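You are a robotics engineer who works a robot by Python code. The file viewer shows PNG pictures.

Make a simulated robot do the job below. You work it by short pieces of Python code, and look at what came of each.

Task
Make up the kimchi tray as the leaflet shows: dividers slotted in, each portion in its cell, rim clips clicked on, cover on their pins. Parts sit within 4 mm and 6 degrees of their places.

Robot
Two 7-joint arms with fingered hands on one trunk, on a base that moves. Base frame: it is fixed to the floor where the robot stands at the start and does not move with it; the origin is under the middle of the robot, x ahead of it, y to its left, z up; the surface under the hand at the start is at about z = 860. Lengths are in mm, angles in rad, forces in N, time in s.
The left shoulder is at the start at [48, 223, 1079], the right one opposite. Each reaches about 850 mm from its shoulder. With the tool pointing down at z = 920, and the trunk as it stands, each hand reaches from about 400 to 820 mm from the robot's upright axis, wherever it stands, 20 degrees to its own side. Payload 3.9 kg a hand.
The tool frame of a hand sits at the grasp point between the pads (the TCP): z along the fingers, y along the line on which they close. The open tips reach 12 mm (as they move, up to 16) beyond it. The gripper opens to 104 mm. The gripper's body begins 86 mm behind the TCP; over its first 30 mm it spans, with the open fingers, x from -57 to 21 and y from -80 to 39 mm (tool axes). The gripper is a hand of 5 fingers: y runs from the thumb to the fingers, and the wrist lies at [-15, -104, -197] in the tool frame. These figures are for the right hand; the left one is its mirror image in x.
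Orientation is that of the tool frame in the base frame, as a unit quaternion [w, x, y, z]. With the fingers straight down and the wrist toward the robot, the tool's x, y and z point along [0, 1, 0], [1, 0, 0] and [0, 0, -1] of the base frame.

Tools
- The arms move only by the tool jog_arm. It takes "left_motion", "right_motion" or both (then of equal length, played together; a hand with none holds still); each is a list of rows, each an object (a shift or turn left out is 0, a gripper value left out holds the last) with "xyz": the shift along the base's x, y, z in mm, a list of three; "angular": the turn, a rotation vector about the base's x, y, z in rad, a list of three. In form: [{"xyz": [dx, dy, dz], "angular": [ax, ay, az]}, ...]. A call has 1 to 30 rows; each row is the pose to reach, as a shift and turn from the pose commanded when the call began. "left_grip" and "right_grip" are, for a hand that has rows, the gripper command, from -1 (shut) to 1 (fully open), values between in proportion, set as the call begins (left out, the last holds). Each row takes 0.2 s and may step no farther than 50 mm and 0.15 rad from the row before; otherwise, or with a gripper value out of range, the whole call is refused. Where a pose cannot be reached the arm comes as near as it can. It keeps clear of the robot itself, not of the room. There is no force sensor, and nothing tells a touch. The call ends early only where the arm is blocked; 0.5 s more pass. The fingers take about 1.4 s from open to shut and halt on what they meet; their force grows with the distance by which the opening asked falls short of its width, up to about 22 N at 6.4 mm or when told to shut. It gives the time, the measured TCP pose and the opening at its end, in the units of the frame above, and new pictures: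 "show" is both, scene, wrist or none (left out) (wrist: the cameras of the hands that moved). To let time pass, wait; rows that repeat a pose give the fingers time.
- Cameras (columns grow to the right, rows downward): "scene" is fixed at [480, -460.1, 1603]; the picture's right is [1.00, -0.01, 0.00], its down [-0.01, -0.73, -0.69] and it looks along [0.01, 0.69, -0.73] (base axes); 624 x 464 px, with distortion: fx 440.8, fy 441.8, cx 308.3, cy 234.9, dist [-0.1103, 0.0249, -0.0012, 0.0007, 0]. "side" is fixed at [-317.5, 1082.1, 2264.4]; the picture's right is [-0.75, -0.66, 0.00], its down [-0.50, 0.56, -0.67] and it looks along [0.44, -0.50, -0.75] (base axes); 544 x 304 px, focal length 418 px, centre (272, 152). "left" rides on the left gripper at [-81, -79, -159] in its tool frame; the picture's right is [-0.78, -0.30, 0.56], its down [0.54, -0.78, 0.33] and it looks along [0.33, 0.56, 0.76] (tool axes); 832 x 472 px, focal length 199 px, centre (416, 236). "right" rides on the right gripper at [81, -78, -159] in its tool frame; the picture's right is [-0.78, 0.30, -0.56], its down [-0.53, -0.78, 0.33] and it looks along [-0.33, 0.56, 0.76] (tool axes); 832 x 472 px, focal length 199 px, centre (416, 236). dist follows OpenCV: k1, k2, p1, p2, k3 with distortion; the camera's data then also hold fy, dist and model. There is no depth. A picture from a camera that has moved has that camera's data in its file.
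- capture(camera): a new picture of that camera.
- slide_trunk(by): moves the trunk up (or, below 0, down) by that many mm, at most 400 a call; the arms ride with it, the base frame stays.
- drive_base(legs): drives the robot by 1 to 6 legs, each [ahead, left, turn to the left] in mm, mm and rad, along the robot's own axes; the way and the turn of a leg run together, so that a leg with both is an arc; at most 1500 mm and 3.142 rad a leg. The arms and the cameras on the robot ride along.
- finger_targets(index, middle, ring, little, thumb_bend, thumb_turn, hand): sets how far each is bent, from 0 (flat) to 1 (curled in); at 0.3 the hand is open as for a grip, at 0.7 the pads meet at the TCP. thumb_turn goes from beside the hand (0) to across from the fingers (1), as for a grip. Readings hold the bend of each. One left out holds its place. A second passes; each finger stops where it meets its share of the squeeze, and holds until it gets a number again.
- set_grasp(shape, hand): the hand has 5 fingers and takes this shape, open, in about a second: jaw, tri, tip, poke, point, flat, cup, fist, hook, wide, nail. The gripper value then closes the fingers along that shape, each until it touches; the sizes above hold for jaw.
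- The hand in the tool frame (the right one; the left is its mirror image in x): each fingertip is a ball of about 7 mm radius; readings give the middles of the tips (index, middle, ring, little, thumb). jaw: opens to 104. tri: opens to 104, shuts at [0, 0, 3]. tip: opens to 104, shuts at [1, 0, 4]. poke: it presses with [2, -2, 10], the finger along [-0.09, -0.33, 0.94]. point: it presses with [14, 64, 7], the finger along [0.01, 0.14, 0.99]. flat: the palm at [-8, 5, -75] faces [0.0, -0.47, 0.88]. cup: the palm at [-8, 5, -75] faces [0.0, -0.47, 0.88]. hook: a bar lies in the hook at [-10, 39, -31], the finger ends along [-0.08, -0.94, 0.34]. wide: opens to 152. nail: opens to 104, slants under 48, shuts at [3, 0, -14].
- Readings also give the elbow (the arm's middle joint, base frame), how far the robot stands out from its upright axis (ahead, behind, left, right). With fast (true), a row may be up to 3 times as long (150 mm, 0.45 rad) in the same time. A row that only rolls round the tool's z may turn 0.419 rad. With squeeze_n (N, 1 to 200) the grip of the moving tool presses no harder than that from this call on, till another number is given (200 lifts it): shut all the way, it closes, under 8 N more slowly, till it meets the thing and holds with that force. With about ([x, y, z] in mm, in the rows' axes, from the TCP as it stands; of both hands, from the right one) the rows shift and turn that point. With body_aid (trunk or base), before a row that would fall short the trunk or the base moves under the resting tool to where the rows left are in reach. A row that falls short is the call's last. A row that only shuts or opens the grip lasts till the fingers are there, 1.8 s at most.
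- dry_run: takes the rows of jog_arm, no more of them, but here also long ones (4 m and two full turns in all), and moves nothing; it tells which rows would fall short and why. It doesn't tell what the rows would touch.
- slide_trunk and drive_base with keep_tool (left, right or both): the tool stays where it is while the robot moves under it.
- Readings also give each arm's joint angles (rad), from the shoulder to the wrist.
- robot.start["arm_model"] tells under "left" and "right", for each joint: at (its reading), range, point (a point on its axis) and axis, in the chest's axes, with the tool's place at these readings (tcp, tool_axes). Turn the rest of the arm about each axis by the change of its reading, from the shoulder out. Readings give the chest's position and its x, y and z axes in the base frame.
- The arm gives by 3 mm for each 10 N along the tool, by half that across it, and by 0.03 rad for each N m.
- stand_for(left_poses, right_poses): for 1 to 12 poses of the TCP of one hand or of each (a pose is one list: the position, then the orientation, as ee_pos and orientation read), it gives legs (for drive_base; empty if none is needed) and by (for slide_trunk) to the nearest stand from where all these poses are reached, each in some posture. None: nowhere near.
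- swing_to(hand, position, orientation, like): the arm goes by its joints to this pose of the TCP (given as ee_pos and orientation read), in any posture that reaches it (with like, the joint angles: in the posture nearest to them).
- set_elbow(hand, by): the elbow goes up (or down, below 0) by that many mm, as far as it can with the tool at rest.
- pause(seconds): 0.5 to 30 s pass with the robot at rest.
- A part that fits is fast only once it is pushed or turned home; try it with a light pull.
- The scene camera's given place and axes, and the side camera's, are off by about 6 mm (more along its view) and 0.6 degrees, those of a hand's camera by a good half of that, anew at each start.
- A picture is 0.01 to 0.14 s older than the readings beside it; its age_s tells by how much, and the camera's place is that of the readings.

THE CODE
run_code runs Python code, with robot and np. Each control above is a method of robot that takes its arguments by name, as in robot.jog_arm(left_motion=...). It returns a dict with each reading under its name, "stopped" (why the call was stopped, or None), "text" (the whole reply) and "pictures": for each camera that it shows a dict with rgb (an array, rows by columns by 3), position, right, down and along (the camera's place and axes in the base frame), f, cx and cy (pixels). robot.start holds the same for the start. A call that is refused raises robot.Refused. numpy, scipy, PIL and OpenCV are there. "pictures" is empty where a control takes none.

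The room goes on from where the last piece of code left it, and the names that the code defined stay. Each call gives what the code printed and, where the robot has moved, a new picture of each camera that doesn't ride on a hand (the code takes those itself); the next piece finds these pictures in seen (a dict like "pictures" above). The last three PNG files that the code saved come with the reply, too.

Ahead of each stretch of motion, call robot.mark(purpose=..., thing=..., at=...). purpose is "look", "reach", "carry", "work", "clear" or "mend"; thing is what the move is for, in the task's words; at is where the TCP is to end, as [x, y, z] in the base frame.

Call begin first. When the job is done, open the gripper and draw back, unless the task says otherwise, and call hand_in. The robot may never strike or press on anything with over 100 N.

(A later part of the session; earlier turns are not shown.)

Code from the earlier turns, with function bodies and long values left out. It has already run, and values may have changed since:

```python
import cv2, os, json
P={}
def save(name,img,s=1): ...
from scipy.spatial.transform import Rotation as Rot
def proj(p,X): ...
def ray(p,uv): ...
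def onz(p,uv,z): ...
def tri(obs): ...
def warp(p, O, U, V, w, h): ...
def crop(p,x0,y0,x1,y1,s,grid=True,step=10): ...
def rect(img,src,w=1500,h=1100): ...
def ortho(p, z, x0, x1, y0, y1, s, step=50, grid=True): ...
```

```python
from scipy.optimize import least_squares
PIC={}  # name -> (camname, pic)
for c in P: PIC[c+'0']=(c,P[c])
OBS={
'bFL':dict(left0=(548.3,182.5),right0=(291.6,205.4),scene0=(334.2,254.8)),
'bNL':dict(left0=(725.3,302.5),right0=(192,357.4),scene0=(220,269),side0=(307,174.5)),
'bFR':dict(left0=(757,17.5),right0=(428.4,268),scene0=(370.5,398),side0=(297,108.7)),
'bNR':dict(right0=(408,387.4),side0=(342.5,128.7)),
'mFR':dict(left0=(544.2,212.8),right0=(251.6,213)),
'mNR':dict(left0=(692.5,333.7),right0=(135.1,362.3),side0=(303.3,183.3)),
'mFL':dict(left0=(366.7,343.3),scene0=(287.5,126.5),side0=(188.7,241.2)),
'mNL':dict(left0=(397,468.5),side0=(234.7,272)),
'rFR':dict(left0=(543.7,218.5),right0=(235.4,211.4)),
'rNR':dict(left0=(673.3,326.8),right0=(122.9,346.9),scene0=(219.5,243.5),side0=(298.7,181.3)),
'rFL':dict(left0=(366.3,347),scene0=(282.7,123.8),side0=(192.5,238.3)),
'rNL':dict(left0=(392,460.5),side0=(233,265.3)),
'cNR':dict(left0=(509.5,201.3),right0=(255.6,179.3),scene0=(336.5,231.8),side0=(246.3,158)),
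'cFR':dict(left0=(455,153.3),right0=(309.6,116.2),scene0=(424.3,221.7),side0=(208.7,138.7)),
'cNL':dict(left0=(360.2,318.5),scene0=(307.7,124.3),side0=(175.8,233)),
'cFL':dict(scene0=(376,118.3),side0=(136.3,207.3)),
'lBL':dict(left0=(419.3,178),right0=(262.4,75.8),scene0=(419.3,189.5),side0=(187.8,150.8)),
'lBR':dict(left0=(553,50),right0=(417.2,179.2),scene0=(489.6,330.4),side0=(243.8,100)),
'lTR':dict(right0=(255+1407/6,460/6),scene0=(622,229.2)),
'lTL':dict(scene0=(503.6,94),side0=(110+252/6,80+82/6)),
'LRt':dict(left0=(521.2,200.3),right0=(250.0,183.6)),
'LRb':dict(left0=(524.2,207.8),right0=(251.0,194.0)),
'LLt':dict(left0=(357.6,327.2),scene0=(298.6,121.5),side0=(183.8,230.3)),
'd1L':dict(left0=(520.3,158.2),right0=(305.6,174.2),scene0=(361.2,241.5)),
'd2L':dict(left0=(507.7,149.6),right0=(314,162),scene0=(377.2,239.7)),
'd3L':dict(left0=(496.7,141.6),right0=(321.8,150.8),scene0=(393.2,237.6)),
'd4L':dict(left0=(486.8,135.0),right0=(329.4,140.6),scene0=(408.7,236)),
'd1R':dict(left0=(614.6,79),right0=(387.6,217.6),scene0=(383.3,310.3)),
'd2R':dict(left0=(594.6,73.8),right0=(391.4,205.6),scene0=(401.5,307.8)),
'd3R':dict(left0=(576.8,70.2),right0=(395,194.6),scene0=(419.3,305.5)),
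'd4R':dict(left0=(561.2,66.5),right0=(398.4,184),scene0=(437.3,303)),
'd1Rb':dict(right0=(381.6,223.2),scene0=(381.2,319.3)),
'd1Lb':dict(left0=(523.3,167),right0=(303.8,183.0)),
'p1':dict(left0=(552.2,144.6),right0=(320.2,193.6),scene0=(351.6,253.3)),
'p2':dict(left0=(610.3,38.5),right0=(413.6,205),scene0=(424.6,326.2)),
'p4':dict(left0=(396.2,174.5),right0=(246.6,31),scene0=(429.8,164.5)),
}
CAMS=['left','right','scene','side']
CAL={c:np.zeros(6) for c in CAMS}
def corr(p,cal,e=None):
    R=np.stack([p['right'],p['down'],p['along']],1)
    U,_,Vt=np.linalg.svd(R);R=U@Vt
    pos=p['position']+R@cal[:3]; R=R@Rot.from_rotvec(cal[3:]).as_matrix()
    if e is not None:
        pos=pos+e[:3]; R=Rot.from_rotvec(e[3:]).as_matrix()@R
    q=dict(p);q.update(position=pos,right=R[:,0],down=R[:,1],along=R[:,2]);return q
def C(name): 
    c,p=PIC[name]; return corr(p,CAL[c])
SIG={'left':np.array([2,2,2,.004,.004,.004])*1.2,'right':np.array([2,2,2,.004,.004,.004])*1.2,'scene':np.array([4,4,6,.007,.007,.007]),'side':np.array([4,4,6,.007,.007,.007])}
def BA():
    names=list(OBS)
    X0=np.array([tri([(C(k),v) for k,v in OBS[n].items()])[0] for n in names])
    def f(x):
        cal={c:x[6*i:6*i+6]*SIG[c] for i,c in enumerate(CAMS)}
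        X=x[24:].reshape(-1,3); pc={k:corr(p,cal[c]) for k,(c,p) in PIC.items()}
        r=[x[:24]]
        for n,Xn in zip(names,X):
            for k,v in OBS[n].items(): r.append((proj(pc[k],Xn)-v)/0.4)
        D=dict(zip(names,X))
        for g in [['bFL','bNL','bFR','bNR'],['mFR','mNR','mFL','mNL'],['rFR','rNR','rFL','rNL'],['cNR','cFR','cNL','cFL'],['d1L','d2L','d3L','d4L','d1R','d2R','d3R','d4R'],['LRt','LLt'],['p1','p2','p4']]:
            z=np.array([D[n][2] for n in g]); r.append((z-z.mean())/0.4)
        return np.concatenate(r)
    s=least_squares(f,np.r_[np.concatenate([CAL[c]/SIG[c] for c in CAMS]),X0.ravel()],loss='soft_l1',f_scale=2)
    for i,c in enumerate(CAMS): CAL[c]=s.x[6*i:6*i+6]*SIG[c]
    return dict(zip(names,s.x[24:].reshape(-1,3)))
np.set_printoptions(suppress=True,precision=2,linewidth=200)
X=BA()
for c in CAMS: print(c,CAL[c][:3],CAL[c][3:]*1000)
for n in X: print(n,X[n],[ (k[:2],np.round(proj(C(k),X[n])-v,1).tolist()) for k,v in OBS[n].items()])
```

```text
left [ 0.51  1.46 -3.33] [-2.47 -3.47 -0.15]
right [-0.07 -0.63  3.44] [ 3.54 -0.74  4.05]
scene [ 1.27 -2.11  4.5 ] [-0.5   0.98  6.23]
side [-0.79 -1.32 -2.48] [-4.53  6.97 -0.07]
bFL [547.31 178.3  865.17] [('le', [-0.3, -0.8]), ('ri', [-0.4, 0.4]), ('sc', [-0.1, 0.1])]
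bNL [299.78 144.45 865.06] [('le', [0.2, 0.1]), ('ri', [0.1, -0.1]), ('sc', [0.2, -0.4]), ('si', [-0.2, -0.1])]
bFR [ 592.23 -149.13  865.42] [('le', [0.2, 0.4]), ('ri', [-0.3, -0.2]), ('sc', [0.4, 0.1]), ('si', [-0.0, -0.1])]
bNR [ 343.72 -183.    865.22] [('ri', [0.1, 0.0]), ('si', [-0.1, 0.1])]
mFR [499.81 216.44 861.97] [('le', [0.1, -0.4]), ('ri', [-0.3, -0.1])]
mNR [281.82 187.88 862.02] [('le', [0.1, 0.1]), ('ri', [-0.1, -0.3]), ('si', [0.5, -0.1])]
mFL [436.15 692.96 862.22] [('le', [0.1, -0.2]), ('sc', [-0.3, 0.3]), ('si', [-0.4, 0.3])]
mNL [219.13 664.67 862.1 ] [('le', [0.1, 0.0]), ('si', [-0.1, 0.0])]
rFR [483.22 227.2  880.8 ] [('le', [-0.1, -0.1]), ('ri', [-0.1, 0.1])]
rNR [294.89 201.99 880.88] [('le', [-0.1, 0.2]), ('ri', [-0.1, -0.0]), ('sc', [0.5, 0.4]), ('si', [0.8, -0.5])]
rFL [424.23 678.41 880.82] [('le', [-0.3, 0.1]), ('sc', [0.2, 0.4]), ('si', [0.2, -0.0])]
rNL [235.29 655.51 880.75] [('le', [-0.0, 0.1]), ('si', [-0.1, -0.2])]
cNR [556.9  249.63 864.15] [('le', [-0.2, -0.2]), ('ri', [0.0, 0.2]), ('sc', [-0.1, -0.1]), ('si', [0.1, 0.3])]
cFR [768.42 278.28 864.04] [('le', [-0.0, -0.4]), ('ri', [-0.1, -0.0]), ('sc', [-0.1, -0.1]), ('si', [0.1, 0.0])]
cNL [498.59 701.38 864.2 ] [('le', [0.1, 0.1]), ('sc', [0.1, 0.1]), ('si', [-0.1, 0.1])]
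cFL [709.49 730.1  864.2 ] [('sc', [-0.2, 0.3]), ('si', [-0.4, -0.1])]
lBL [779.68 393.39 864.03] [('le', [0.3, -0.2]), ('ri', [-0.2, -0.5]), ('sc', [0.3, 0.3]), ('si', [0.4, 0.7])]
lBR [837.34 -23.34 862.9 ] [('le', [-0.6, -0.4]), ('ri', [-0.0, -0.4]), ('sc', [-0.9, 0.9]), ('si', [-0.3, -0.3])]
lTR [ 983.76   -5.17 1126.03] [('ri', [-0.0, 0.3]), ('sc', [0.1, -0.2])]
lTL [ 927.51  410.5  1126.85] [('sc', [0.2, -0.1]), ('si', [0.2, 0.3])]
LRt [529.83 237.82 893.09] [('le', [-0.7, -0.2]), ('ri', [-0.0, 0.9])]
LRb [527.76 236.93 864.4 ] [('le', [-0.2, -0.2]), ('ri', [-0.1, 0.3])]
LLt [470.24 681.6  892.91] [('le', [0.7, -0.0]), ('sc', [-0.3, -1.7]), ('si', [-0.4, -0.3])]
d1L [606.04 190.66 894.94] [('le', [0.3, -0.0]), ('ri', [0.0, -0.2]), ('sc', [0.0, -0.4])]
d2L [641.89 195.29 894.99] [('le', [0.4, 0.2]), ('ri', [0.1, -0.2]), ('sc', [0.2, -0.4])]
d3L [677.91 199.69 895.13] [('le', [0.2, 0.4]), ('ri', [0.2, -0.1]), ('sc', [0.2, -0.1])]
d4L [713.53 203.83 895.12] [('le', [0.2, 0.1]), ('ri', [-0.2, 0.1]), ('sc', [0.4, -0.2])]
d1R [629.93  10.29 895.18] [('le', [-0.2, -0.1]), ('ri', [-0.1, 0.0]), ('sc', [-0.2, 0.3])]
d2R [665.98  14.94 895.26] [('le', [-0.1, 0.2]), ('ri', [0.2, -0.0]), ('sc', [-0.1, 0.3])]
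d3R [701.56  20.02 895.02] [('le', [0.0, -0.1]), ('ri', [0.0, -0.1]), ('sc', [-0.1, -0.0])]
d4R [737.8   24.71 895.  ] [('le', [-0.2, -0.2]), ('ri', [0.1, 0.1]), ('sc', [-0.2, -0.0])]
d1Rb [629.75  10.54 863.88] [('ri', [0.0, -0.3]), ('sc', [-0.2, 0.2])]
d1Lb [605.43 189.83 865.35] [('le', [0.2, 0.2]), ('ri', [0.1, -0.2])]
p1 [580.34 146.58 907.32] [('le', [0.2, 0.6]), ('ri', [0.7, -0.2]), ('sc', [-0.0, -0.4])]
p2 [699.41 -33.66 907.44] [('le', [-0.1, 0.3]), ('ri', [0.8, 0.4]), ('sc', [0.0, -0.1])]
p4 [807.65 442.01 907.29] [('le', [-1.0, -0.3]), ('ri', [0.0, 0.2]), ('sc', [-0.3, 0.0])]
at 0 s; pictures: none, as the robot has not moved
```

```python
AM=robot.start['arm_model']
ST=robot.start
def q2R(q): return Rot.from_quat([q[1],q[2],q[3],q[0]]).as_matrix()
def R2q(R):
    q=Rot.from_matrix(R).as_quat(); return [float(q[3]),float(q[0]),float(q[1]),float(q[2])]
R0=np.array([[0,1,0],[1,0,0],[0,0,-1.]]).T
def Rz(a): return Rot.from_rotvec([0,0,a]).as_matrix()
def RT(psi,pitch=0,roll=0):
    # yaw of tool y (deg); pitch: tool z leans toward +tool y ; roll: tool z leans toward + tool x
    return Rz(np.radians(psi))@R0@Rot.from_rotvec([-np.radians(pitch),0,0]).as_matrix()@Rot.from_rotvec([0,np.radians(roll),0]).as_matrix()
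def fk(hand,q,st=None,full=False):
    st=st or ST; m=AM[hand]
    Rc=np.array(st['chest axes']).T; pc=np.array(st['chest position'])
    R=np.eye(3);t=np.zeros(3);pts=[];axs=[]
    for i in range(7):
        a=np.array(m['axis'][i]);a/=np.linalg.norm(a);p=np.array(m['point'][i])
        pts.append(Rc@(R@p+t)+pc);axs.append(Rc@R@a)
        Ri=Rot.from_rotvec(a*(q[i]-m['at'][i])).as_matrix()
        t=R@(p-Ri@p)+t;R=R@Ri
    pos=Rc@(R@np.array(m['tcp'])+t)+pc; Rt=Rc@R@np.array(m['tool_axes']).T
    return (pos,Rt,np.array(pts),np.array(axs)) if full else (pos,Rt)
def ik(hand,pos,R,q0,st=None,it=60):
    rg=np.array(AM[hand]['range']);q=np.clip(np.array(q0,float),rg[:,0],rg[:,1]);mid=rg.mean(1);half=(rg[:,1]-rg[:,0])/2
    for k in range(it):
        p,Rt,pts,axs=fk(hand,q,st,True)
        U,_,Vt=np.linalg.svd(R@Rt.T)
        e=np.r_[pos-p,300*Rot.from_matrix(U@Vt).as_rotvec()]
        J=np.vstack([np.cross(axs,p-pts).T,300*axs.T])
        Jp=J.T@np.linalg.inv(J@J.T+(100 if k<it-10 else 1)*np.eye(6))
        g=-((q-mid)/half)**7*(0.5 if k<it-10 else 0)
        dq=Jp@e+(np.eye(7)-Jp@J)@g
        dq*=min(1,0.3/max(1e-9,np.abs(dq).max()))
        q=np.clip(q+dq,rg[:,0],rg[:,1])
    return q,np.linalg.norm(e),np.min(np.minimum(q-rg[:,0],rg[:,1]-q)),pts[3]
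print(fk('left',ST['left_joint angles']),fk('right',ST['right_joint angles']))
TH=7.55
tv=np.array([np.cos(np.radians(TH)),np.sin(np.radians(TH)),0]);tu=np.array([-tv[1],tv[0],0]);ez=np.array([0,0,1.])
TC=np.mean([X[n] for n in ['rFR','rNR','rFL','rNL']],0);TC[2]=0;print(TC)
def T(v,u,z): return TC+v*tv+u*tu+z*ez
tests=[('Lpick',[500,460,887],TH),('Lplace',T(0,0,887),TH),('d1',[618,100,888],TH),('d4',[726,114,888],TH)]
for u in [-135,-45,45,135]:
    for ps in [TH-90,TH+90]: tests.append(('dpl%d'%u,T(0,u,888),ps))
for v in [-46,46]:
    for u in [-180,0,180]:
        for ps in [TH-45,TH+45]: tests.append(('cell%d,%d'%(v,u),T(v,u,875),ps))
for pp in [[345,105],[375,-130],[513,-110],[505,130]]:
    for ps in [TH-45,TH+45]: tests.append(('por',pp+[875],ps))
for v in [-94,94]:
    for u in [-185,185]: tests.append(('clip%d,%d'%(v,u),T(v,u,900),TH))
tests+=[('c1',[580,146,885],0),('c2',[700,-34,885],-15),('c3',[680,-113,885],-45),('c4',[807,442,885],-52),('c4',[807,442,885],38),('cov',[633,490,880],TH)]
for n,p_,ps in tests:
    o=''
    for h in ['left','right']:
        q,e,m,el=ik(h,np.array(p_,float),RT(ps),ST[h+'_joint angles'])
        o+=' | %s e=%5.1f m=%.2f %s el%s'%(h[0],e,m,np.round(q,1),np.round(el))if e<5 else ' | %s no %d'%(h[0],e)
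    print(n,np.round(p_),round(ps),o)
```

```text
(array([ 416.37,  377.15, 1092.22]), array([[-0.,  1., -0.],
       [ 1.,  0.,  0.],
       [ 0., -0., -1.]])) (array([ 435.38,    8.13, 1111.03]), array([[ 0.,  1., -0.],
       [ 1., -0.,  0.],
       [ 0., -0., -1.]]))
[359.41 440.77   0.  ]
Lpick [500 460 887] 8  | l e=  0.0 m=0.70 [ 0.7  1.4 -0.4  1.8  1.1 -1.2  0.5] el[ 108.  540. 1024.] | r no 382
Lplace [359. 441. 887.] 8  | l e=  0.0 m=0.24 [-0.4  1.1  0.9  2.3  1.1 -1.4  0.5] el[-11. 523. 961.] | r no 363
d1 [618 100 888] 8  | l e=  0.0 m=0.62 [ 1.7  0.5 -1.5  1.5  0.9 -1.4  1.2] el[ 348.  355. 1071.] | r e=  0.0 m=0.37 [ 1.8 -0.  -1.8  1.1 -2.   1.1 -2. ] el[ 372. -193. 1117.]
d4 [726 114 888] 8  | l e=  0.0 m=0.62 [ 1.5  0.2 -1.2  0.9  0.8 -1.3  0.8] el[ 369.  277. 1037.] | r no 50
dpl-135 [377. 307. 888.] -82  | l e=  0.0 m=0.54 [ 0.8  1.3 -0.5  2.   2.  -1.4 -0.9] el[ 111.  539. 1021.] | r no 345
dpl-135 [377. 307. 888.] 98  | l e=  0.0 m=0.11 [ 2.3  0.8 -2.2  2.2  1.6 -1.8  2.9] el[ 249.  457. 1189.] | r no 137
dpl-45 [365. 396. 888.] -82  | l e=  0.0 m=0.55 [ 0.2  1.5  0.1  1.8  2.1 -1.5 -1.2] el[  69.  549. 1050.] | r no 488
dpl-45 [365. 396. 888.] 98  | l e=  0.0 m=0.04 [ 2.2  1.2 -2.1  2.2  1.4 -2.   2.6] el[ 173.  520. 1135.] | r no 283
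dpl45 [353. 485. 888.] -82  | l e=  0.0 m=0.38 [-0.2  1.5  0.5  1.5  2.1 -1.6 -1.5] el[  56.  549. 1051.] | r no 897
dpl45 [353. 485. 888.] 98  | l e=  2.8 m=0.00 [ 1.8  1.5 -1.7  2.1  1.1 -2.   2.2] el[  99.  546. 1083.] | r no 436
dpl135 [342. 575. 888.] -82  | l e=  0.0 m=0.26 [ 0.4  1.6 -0.2  1.2  2.2 -1.8 -1.7] el[  69.  550. 1074.] | r no 647
dpl135 [342. 575. 888.] 98  | l e=  0.0 m=0.52 [ 0.1  2.  -0.3  2.   1.3 -1.4  2.2] el[  74.  516. 1222.] | r no 450
cell-46,-180 [337. 256. 875.] -37  | l e=  0.0 m=0.03 [-0.1  1.4  0.3  2.5  1.4 -1.1  0.2] el[  55.  544. 1016.] | r no 167
cell-46,-180 [337. 256. 875.] 53  | l no 23 | r e=  0.0 m=0.16 [ 1.8 -0.2 -1.7  1.7 -2.   1.1 -2. ] el[ 358. -126. 1121.]
cell-46,0 [314. 435. 875.] -37  | l e=  0.0 m=0.40 [-0.5  1.   1.   2.1  1.6 -1.5 -0.5] el[-35. 510. 945.] | r no 460
cell-46,0 [314. 435. 875.] 53  | l e=  0.0 m=0.01 [ 0.6  1.9 -0.7  2.5  1.  -1.3  1.9] el[  14.  532. 1182.] | r no 245
cell-46,180 [290. 613. 875.] -37  | l e=  0.0 m=0.39 [-0.6  1.1  1.1  1.5  1.8 -1.6 -1.1] el[-23. 527. 979.] | r no 748
cell-46,180 [290. 613. 875.] 53  | l e=  0.0 m=0.43 [-0.6  1.   1.1  2.1  0.8 -1.6  0.7] el[-55. 501. 940.] | r no 550
cell46,-180 [429. 268. 875.] -37  | l e=  0.0 m=0.34 [ 0.8  1.3 -0.5  2.2  1.4 -1.2  0.1] el[128. 530. 998.] | r no 195
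cell46,-180 [429. 268. 875.] 53  | l e=  0.0 m=0.26 [ 2.   0.9 -2.   2.3  1.1 -1.7  2.2] el[ 252.  472. 1139.] | r e=  0.0 m=0.15 [ 1.8 -0.2 -1.7  1.3 -1.9  1.  -2.3] el[ 359. -124. 1110.]
cell46,0 [405. 447. 875.] -37  | l e=  0.0 m=0.67 [-0.2  1.3  0.5  1.8  1.7 -1.3 -0.5] el[ 39. 539. 993.] | r no 483
cell46,0 [405. 447. 875.] 53  | l e=  0.0 m=0.30 [ 0.8  1.5 -0.7  2.2  0.9 -1.6  1.6] el[  83.  548. 1061.] | r no 288
cell46,180 [381. 625. 875.] -37  | l e=  0.0 m=0.55 [-0.1  1.4  0.5  1.2  1.9 -1.5 -1.1] el[  51.  546. 1024.] | r no 833
cell46,180 [381. 625. 875.] 53  | l e=  0.0 m=0.69 [ 0.7  1.9 -0.8  1.8  1.1 -1.   1.2] el[  15.  540. 1155.] | r no 517
por [345 105 875] -37  | l no 10 | r e=  0.0 m=0.09 [ 2.1 -0.3 -1.9  1.8 -1.5  1.6 -0.5] el[ 326. -106. 1205.]
por [345 105 875] 53  | l e=  0.0 m=0.14 [ 2.2  0.2 -2.1  2.3  1.6 -1.6  2.9] el[ 329.  277. 1239.] | r e=  0.0 m=0.38 [ 1.9  0.2 -1.7  2.1 -2.1  1.1 -2. ] el[ 368. -275. 1128.]
por [ 375 -130  875] -37  | l e=  0.0 m=0.51 [ 1.7  0.1 -1.6  2.   1.  -1.3  1.3] el[ 375.  239. 1090.] | r e=  0.0 m=0.15 [ 2.2  0.4 -2.1  2.4 -1.8  1.6 -0.6] el[ 322. -345. 1212.]
por [ 375 -130  875] 53  | l e=  0.0 m=0.00 [ 2.1 -0.4 -1.9  1.5  1.7 -1.7  2.7] el[ 322.   77. 1184.] | r e=  0.0 m=0.15 [ 1.8  1.1 -1.7  2.4 -1.8  0.9 -2.7] el[ 217. -505. 1096.]
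por [ 513 -110  875] -37  | l e=  0.0 m=0.57 [ 1.6  0.2 -1.4  1.6  1.  -1.2  0.8] el[ 371.  258. 1036.] | r e=  0.0 m=0.46 [ 2.   0.4 -2.   1.9 -1.9  1.6 -1. ] el[ 343. -335. 1169.]
por [ 513 -110  875] 53  | l e=  0.0 m=0.07 [ 1.9 -0.3 -1.9  1.1  1.4 -1.8  2.3] el[ 347.   99. 1133.] | r e=  1.5 m=0.00 [ 1.8  0.8 -1.7  1.8 -1.6  0.9 -3. ] el[ 286. -449. 1091.]
por [505 130 875] -37  | l e=  0.0 m=0.55 [ 1.3  0.8 -1.1  2.   1.1 -1.2  0.4] el[269. 450. 997.] | r e=  0.0 m=0.10 [ 1.9 -0.3 -1.9  1.2 -1.8  1.7 -1. ] el[ 348. -107. 1140.]
por [505 130 875] 53  | l e=  0.0 m=0.35 [ 2.   0.4 -2.   1.8  1.3 -1.7  2.3] el[ 344.  330. 1171.] | r e=  0.0 m=0.47 [ 1.9  0.1 -1.8  1.5 -1.8  0.8 -2.5] el[ 372. -249. 1126.]
clip-94,-185 [291. 245. 900.] 8  | l no 153 | r no 52
clip-94,185 [242. 612. 900.] 8  | l e=  0.0 m=0.44 [-0.6  0.9  1.4  1.9  1.4 -1.6 -0.3] el[-82. 485. 930.] | r no 622
clip94,-185 [477. 270. 900.] 8  | l e=  0.0 m=0.33 [ 1.5  1.2 -1.3  2.2  1.  -1.4  1.1] el[ 196.  514. 1056.] | r no 45
clip94,185 [428. 637. 900.] 8  | l e=  0.0 m=0.75 [-0.1  1.3  0.6  1.4  1.4 -1.3 -0.1] el[  50.  542. 1005.] | r no 716
c1 [580 146 885] 0  | l e=  0.0 m=0.65 [ 1.6  0.7 -1.4  1.8  0.9 -1.4  1.1] el[ 312.  415. 1053.] | r e=  0.0 m=0.23 [ 1.8 -0.2 -1.8  1.1 -2.   1.3 -1.7] el[ 365. -149. 1118.]
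c2 [700 -34 885] -15  | l e=  0.0 m=0.40 [ 1.6 -0.  -1.3  0.8  1.  -1.1  0.6] el[ 374.  203. 1048.] | r e=  0.0 m=0.47 [ 1.8  0.1 -1.8  0.9 -2.   1.2 -1.9] el[ 375. -228. 1107.]
c3 [ 680 -113  885] -45  | l e=  0.0 m=0.20 [ 1.6 -0.2 -1.3  0.5  1.4 -1.  -0.2] el[ 365.  139. 1065.] | r e=  0.0 m=0.54 [ 1.8  0.1 -1.9  1.  -1.9  1.5 -1.5] el[ 372. -251. 1120.]
c4 [807 442 885] -52  | l no 148 | r no 549
c4 [807 442 885] 38  | l no 61 | r no 441
cov [633 490 880] 8  | l e=  0.0 m=0.78 [ 1.2  0.9 -0.7  1.2  1.  -1.2  0.2] el[235. 479. 997.] | r no 526
at 0 s; pictures: none, as the robot has not moved
```

```python
def toolpose(st,h='left'): return np.array(st[h+'_ee_pos']),q2R(st[h+'_orientation'])
def tipsW(st,h='left'):
    p,R=toolpose(st,h); return p+np.array(st[h+'_fingertips'])@R.T
def ball(p,c,r,n=40):
    d=c-p['position'];L=np.linalg.norm(d);d=d/L
    a=np.cross(d,[0.3,0.2,1]);a/=np.linalg.norm(a);b=np.cross(d,a)
    t=np.linspace(0,2*np.pi,n);rr=r*np.sqrt(1-(r/L)**2)
    return c-d*r*r/L+rr*(np.outer(np.cos(t),a)+np.outer(np.sin(t),b))
def view(p,box,s,lines=(),pts=(),step=10,col=(255,0,255),gamma=1.0):
    x0,y0,x1,y1=[int(b) for b in box]
    img=p['rgb'] if gamma==1 else (255*(p['rgb']/255.)**gamma).astype(np.uint8)
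    o=crop(img,x0,y0,x1,y1,s,True,step)
    for L in lines:
        L=np.asarray(L,float)
        if len(L)<10: L=np.concatenate([np.linspace(L[i],L[i+1],12) for i in range(len(L)-1)])
        L=L[(L-p['position'])@p['along']>20]
        if len(L)<2: continue
        uv=(proj(p,L)-[x0,y0])*s
        cv2.polylines(o,[np.round(np.clip(uv,-1e5,1e5)*16).astype(np.int32)],False,col,1,cv2.LINE_AA,4)
    for q in pts:
        uv=(proj(p,q)-[x0,y0])*s; cv2.drawMarker(o,(int(round(uv[0])),int(round(uv[1]))),(0,255,255),cv2.MARKER_CROSS,9,1)
    return o
pl=C('left0');pr=C('right0');ps=C('scene0')
a=view(pl,(350,195,460,355),7,[ball(pl,c,7) for c in tipsW(ST)])
b=view(pr,(370,200,480,360),7,[ball(pr,c,7) for c in tipsW(ST,'right')])
save('a.png',np.hstack([a,b]))
save('b.png',view(ps,(225,90,335,260),7,[ball(ps,c,7) for h in ['left','right'] for c in tipsW(ST,h)]))
print(ST['text'])
```

```text
time: 0.0
left_ee_pos: [418.1, 379.3, 1090.9]
left_orientation: [0.0, 0.707, 0.708, -0.002]
left_gripper_width: 103.5
left_shape: jaw
left_bend: [0.3, 0.3, 0.3, 0.3, 0.3, 0.97]
left_fingertips: [[-6.8, 58.7, 3.1], [11.3, 59.2, 3.6], [27.7, 59.5, 0.1], [42.3, 56.7, -19.6], [-0.6, -59.5, 2.1]]
left_joint angles: [1.316, 1.126, -0.253, 1.986, 1.328, -2.012, 0.536]
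left_elbow: [189.1, 516.0, 1043.9]
right_ee_pos: [436.5, 10.3, 1109.8]
right_orientation: [0.001, 0.707, 0.707, -0.001]
right_gripper_width: 103.7
right_shape: jaw
right_bend: [0.3, 0.3, 0.3, 0.3, 0.3, 0.97]
right_fingertips: [[6.2, 57.4, 3.1], [-11.2, 59.0, 3.7], [-28.2, 58.3, -0.4], [-43.1, 57.8, -19.2], [0.2, -58.7, 2.0]]
right_joint angles: [2.054, 0.255, -1.192, 1.796, -1.794, 1.918, -1.693]
right_elbow: [350.3, -290.9, 1197.1]
trunk travel left (down, up): [-200.0, 191.0]
robot x, y, heading: [0.4, -0.9, -0.001]
stands out: [513.0, 415.0, 596.0, 350.0]
chest position: [9.5, 1.2, 1083.2]
chest axes: [[0.9912, -0.0002, -0.1327], [0.0, 1.0, -0.0018], [0.1327, 0.0017, 0.9912]]
at 0 s; pictures: a.png, b.png
```

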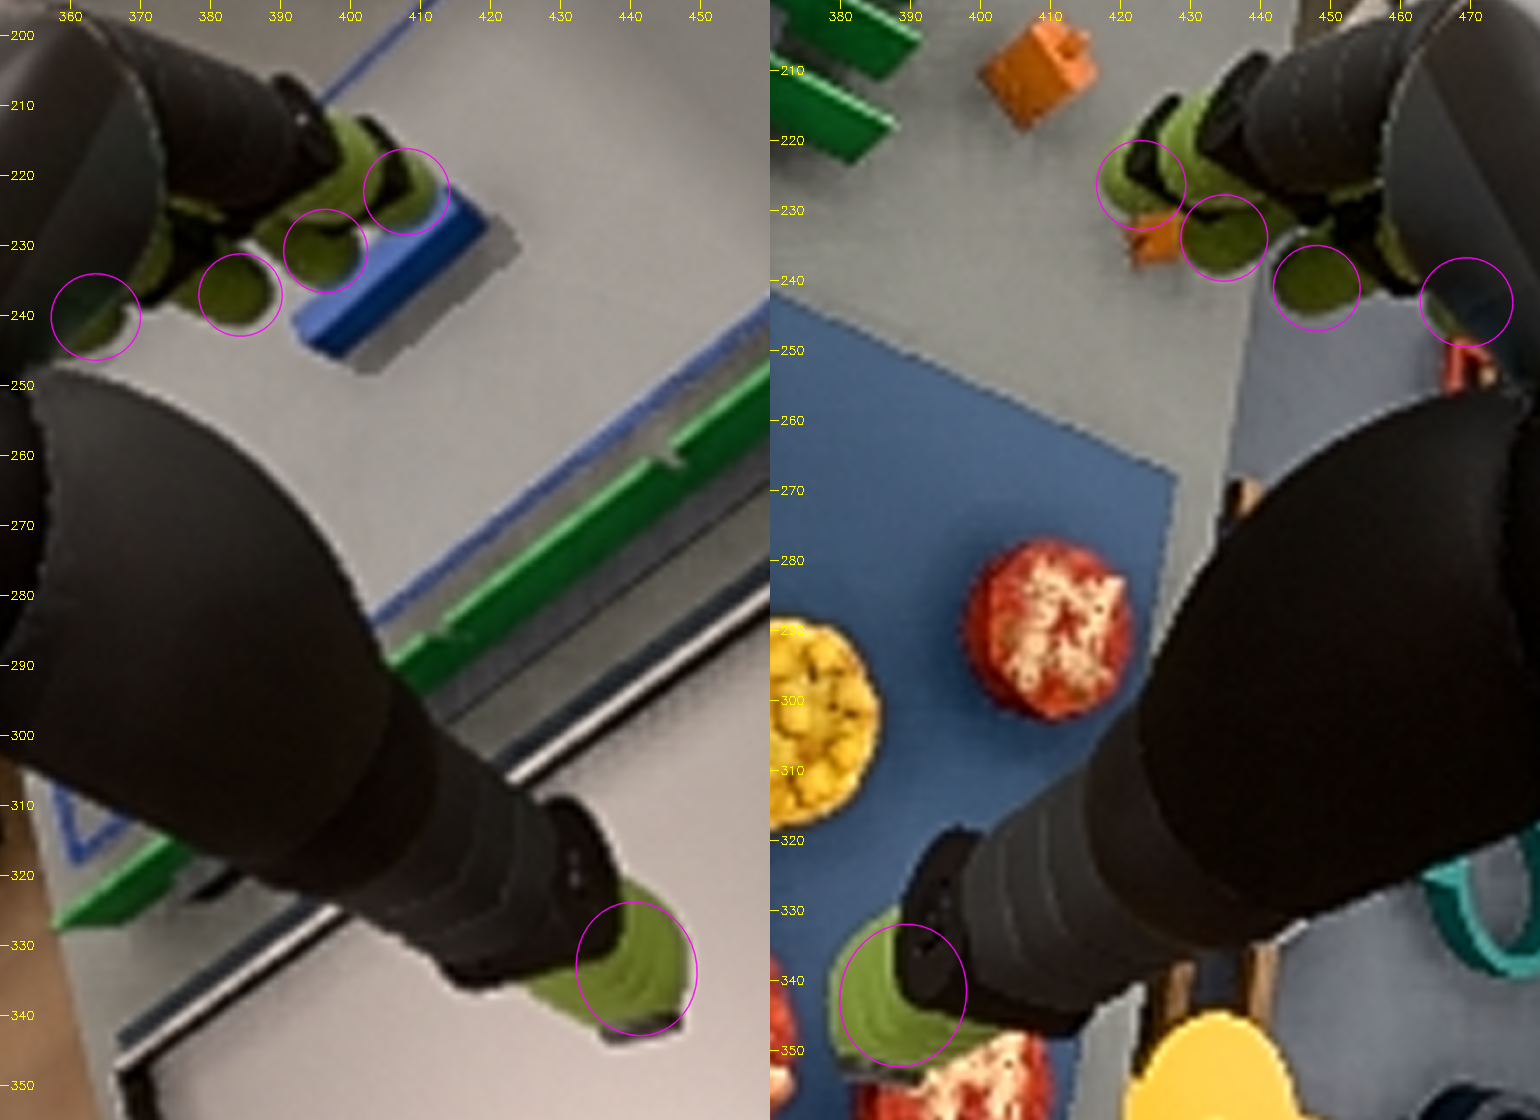

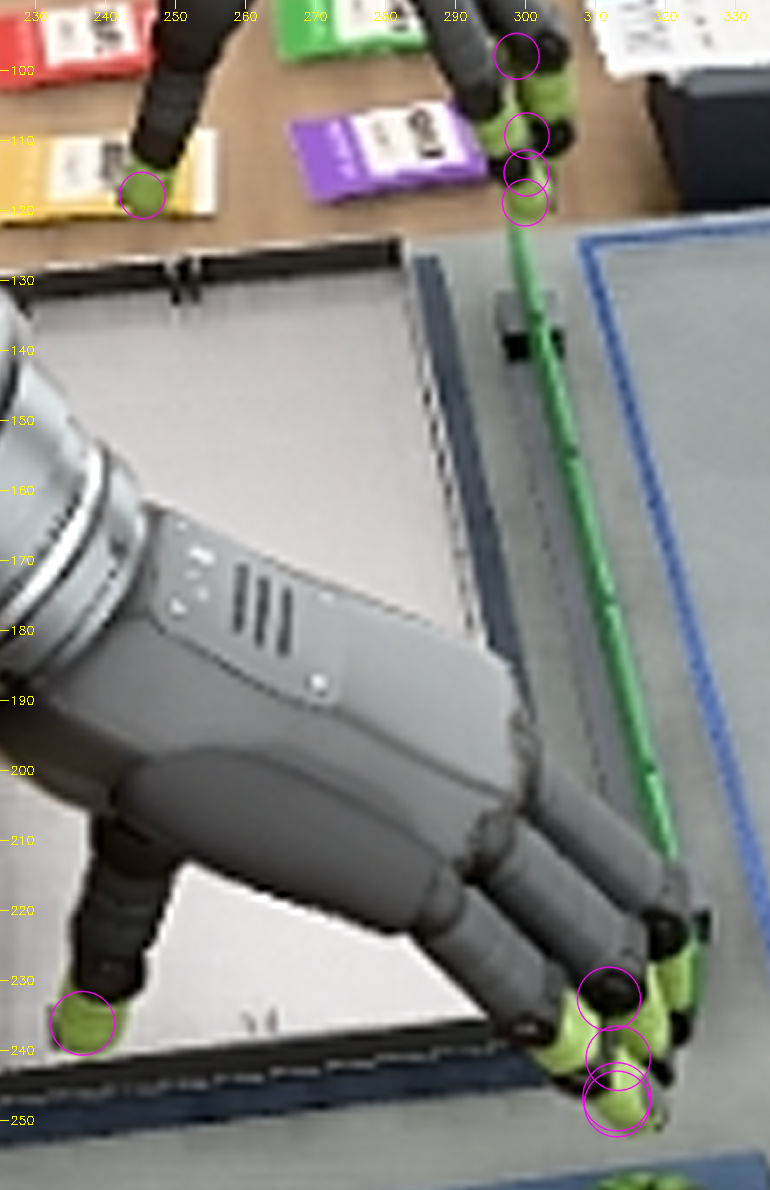

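```python
from scipy.spatial.transform import Slerp
CMD={h:toolpose(ST,h) for h in ['left','right']}
LAST=ST; STS={k:ST for k in PIC}
def gv(w): return float(np.clip(w/52.-1,-1,1))
def dense(start,wps,blend=35,vmax=45,amax=0.13):
    ps=[np.array(start[0],float)]+[np.array(w[0],float) for w in wps]
    Rs=[start[1]]
    for w in wps: Rs.append(w[1] if w[1] is not None else Rs[-1])
    pts=[];
    for i in range(len(ps)-1):
        rv=Rot.from_matrix(Rs[i+1]@Rs[i].T).as_rotvec()
        n=max(2,int(max(np.linalg.norm(ps[i+1]-ps[i]),np.linalg.norm(rv)*vmax/amax)))
        for t in np.arange(n)/n:
            R=Rot.from_rotvec(rv*t).as_matrix()@Rs[i]
            pts.append(np.r_[ps[i]+(ps[i+1]-ps[i])*t,Rot.from_matrix(R@Rs[0].T).as_rotvec()])
    pts.append(np.r_[ps[-1],Rot.from_matrix(Rs[-1]@Rs[0].T).as_rotvec()])
    pts=np.array(pts)
    if blend>0 and len(wps)>1:
        o=pts.copy();N=len(pts)
        for i in range(N):
            k=min(int(blend),i,N-1-i); o[i]=pts[i-k:i+k+1].mean(0)
        pts=o
    return pts
def rows_for(start,wps,blend=35,vmax=45,amax=0.13,n=None,ease=True):
    pts=dense(start,wps,blend,vmax,amax)
    d=np.diff(pts,axis=0)
    c=np.r_[0,np.cumsum(np.maximum(np.linalg.norm(d[:,:3],axis=1)/vmax,np.linalg.norm(d[:,3:],axis=1)/amax)+1e-9)]
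    def prof(m):
        w=np.ones(m)
        if ease and m>=3:
            w[0]=0.5;w[-1]=0.35
            if m>=5: w[-2]=0.7
        return w
    m=1
    while prof(m).sum()<c[-1]: m+=1
    if n: m=max(m,n)
    w=prof(m); s=np.cumsum(w)/w.sum()*c[-1]
    out=np.stack([np.interp(s,c,pts[:,j]) for j in range(6)],1)
    return [dict(xyz=[float(x) for x in r[:3]-start[0]],angular=[float(x) for x in r[3:]]) for r in out]
def yawof(R): return np.degrees(np.arctan2(R[1,1],R[0,1]))
def rep(r,h='left'):
    p,R=toolpose(r,h); e=Rot.from_matrix(R@CMD[h][1].T).as_rotvec()
    print(h,'t',r['time'],'stop',r['stopped'],'pos',p,'yaw %.2f'%yawof(R),'err',p-CMD[h][0],np.round(e*1000,1),'w',r[h+'_gripper_width'],'q',np.round(r[h+'_joint angles'],2),'chest',r['chest position'])
def snap(name,cam='left'):
    r=robot.capture(camera=cam); PIC[name]=(cam,r['pictures'][cam]); STS[name]=r if 'left_ee_pos' in r else LAST; return C(name)
def go(wps=None,grip=None,h='left',other=None,ogrip=None,dry=False,n=None,blend=35,vmax=45,amax=0.13,ease=True,quiet=False,**kw):
    global LAST
    oh='right' if h=='left' else 'left'
    rows=rows_for(CMD[h],wps,blend,vmax,amax,n,ease)
    a={h+'_motion':rows}
    if other:
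        ro=rows_for(CMD[oh],other,blend,45,0.13,len(rows))
        if len(ro)>len(rows): rows=rows_for(CMD[h],wps,blend,vmax,amax,len(ro),ease);a[h+'_motion']=rows
        a[oh+'_motion']=ro
    if dry:
        r=robot.dry_run(**a); print(len(rows),'rows:',r['text'][:900]); return r
    if grip is not None: a[h+'_grip']=gv(grip)
    if ogrip is not None: a[oh+'_grip']=gv(ogrip)
    r=robot.jog_arm(**a,**kw); LAST=r
    for hh in [h]+([oh] if other else []):
        l=a[hh+'_motion'][-1]; CMD[hh]=(CMD[hh][0]+l['xyz'],Rot.from_rotvec(l['angular']).as_matrix()@CMD[hh][1])
        if not quiet: rep(r,hh)
    if r['stopped']: print(r['text'])
    return r
def grip(w,h='left',**kw):
    global LAST
    r=robot.jog_arm(**{h+'_motion':[dict(xyz=[0,0,0])],h+'_grip':gv(w)},**kw); LAST=r; rep(r,h); print('tips',r[h+'_fingertips']); return r
LC=(X['LRt']+X['LLt'])/2; print(LC, np.degrees(np.arctan2(*(X['LRt']-X['LLt'])[[0]],(X['LLt']-X['LRt'])[1])))
pg=np.r_[LC[:2],0]-4*tu
go([(pg+ez*985,RT(TH)),(pg+ez*930,RT(TH))],dry=True)
robot.mark(purpose='reach',thing='long divider',at=(pg+ez*887).tolist())
r=go([(pg+ez*985,RT(TH)),(pg+ez*930,RT(TH))],grip=30)
print(r['text'])
p=snap('L1'); save('a.png',p['rgb'],2)
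```

```text
[500.04 459.71 893.  ] 7.647547456214119
7 rows: every row is in reach
left fingertips at the last pose, as now bent (base frame): [[558.0, 457.0, 928.0], [556.0, 474.0, 927.0], [555.0, 490.0, 931.0], [550.0, 505.0, 950.0], [441.0, 447.0, 929.0]]
left t 2.7 stop None pos [499.8 451.7 929.6] yaw 7.70 err [-0.76 -4.04 -0.4 ] [2.8 0.2 2.7] w 29.2 q [ 0.87  1.32 -0.42  1.83  1.16 -1.37  0.49] chest [9.1, 1.0, 1082.5]
time: 2.7
left_ee_pos: [499.8, 451.7, 929.6]
left_orientation: [-0.001, 0.658, 0.753, 0.001]
left_gripper_width: 29.2
left_shape: jaw
left_bend: [0.58, 0.59, 0.58, 0.58, 0.59, 1.0]
left_fingertips: [[-5.7, 22.0, 3.7], [11.0, 22.1, 4.8], [27.5, 22.7, 0.1], [42.3, 24.8, -12.3], [0.2, -22.7, 2.7]]
left_joint angles: [0.869, 1.318, -0.421, 1.831, 1.155, -1.367, 0.489]
left_elbow: [121.2, 536.0, 1028.4]
right_ee_pos: [436.7, 10.4, 1109.7]
right_orientation: [0.001, 0.707, 0.707, -0.001]
right_gripper_width: 103.7
right_shape: jaw
right_bend: [0.3, 0.3, 0.3, 0.3, 0.3, 0.97]
right_fingertips: [[6.2, 57.4, 3.1], [-11.2, 59.0, 3.7], [-28.2, 58.3, -0.4], [-43.1, 57.8, -19.2], [0.2, -58.7, 2.0]]
right_joint angles: [2.056, 0.255, -1.192, 1.794, -1.792, 1.92, -1.695]
right_elbow: [345.7, -285.0, 1197.6]
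left joints allow a turn about the tool's z of: [1.92, -2.793]
trunk travel left (down, up): [-200.0, 191.0]
robot x, y, heading: [0.4, -0.9, -0.001]
stands out: [558.0, 415.0, 610.0, 350.0]
chest position: [9.1, 1.0, 1082.5]
chest axes: [[0.9911, -0.0003, -0.1334], [0.0, 1.0, -0.002], [0.1334, 0.0019, 0.9911]]
at 3 s; pictures: scene, side, a.png
```

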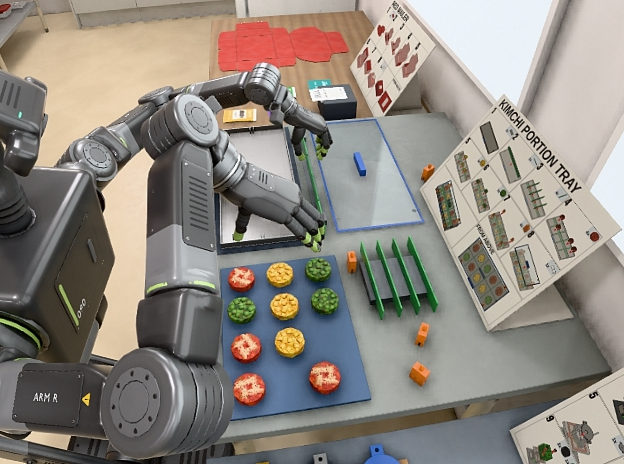

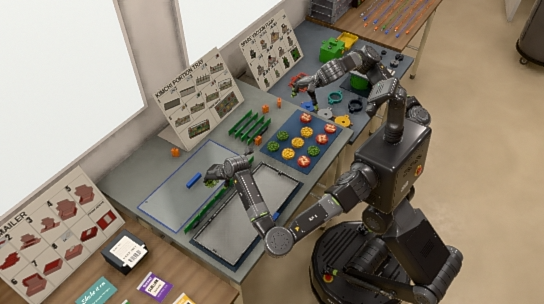

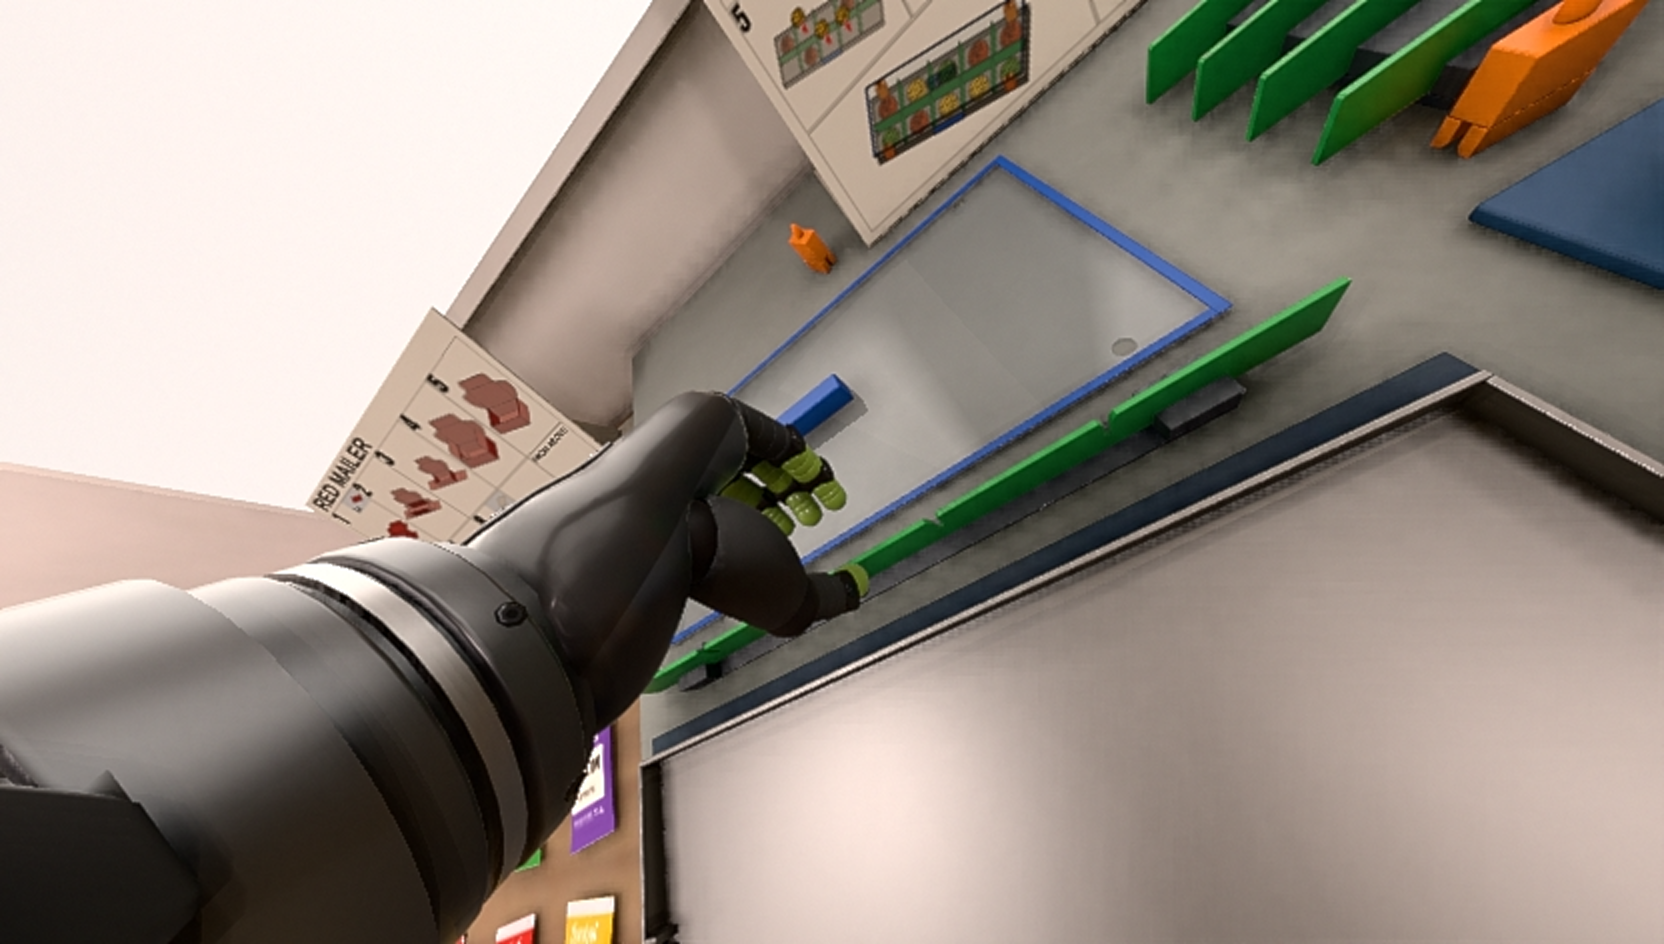

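```python
p=C('L1')
rim=[X[n] for n in ['rFR','rNR','rNL','rFL','rFR']]
cov=[X[n] for n in ['cFR','cNR','cNL','cFL','cFR']]
save('a.png',view(p,(540,0,832,270),5,[rim,cov,[X['LRt'],X['LLt']]],[X[n] for n in X],gamma=0.8))
save('b.png',view(p,(300,200,580,472),5,[rim,cov,[X['LRt'],X['LLt']]]+[ball(p,c,7) for c in tipsW(LAST)],[X[n] for n in X],gamma=0.8))
save('c.png',view(p,(690,0,832,100),10,gamma=0.8))
```

```text
at 3 s; pictures: a.png, b.png, c.png
```

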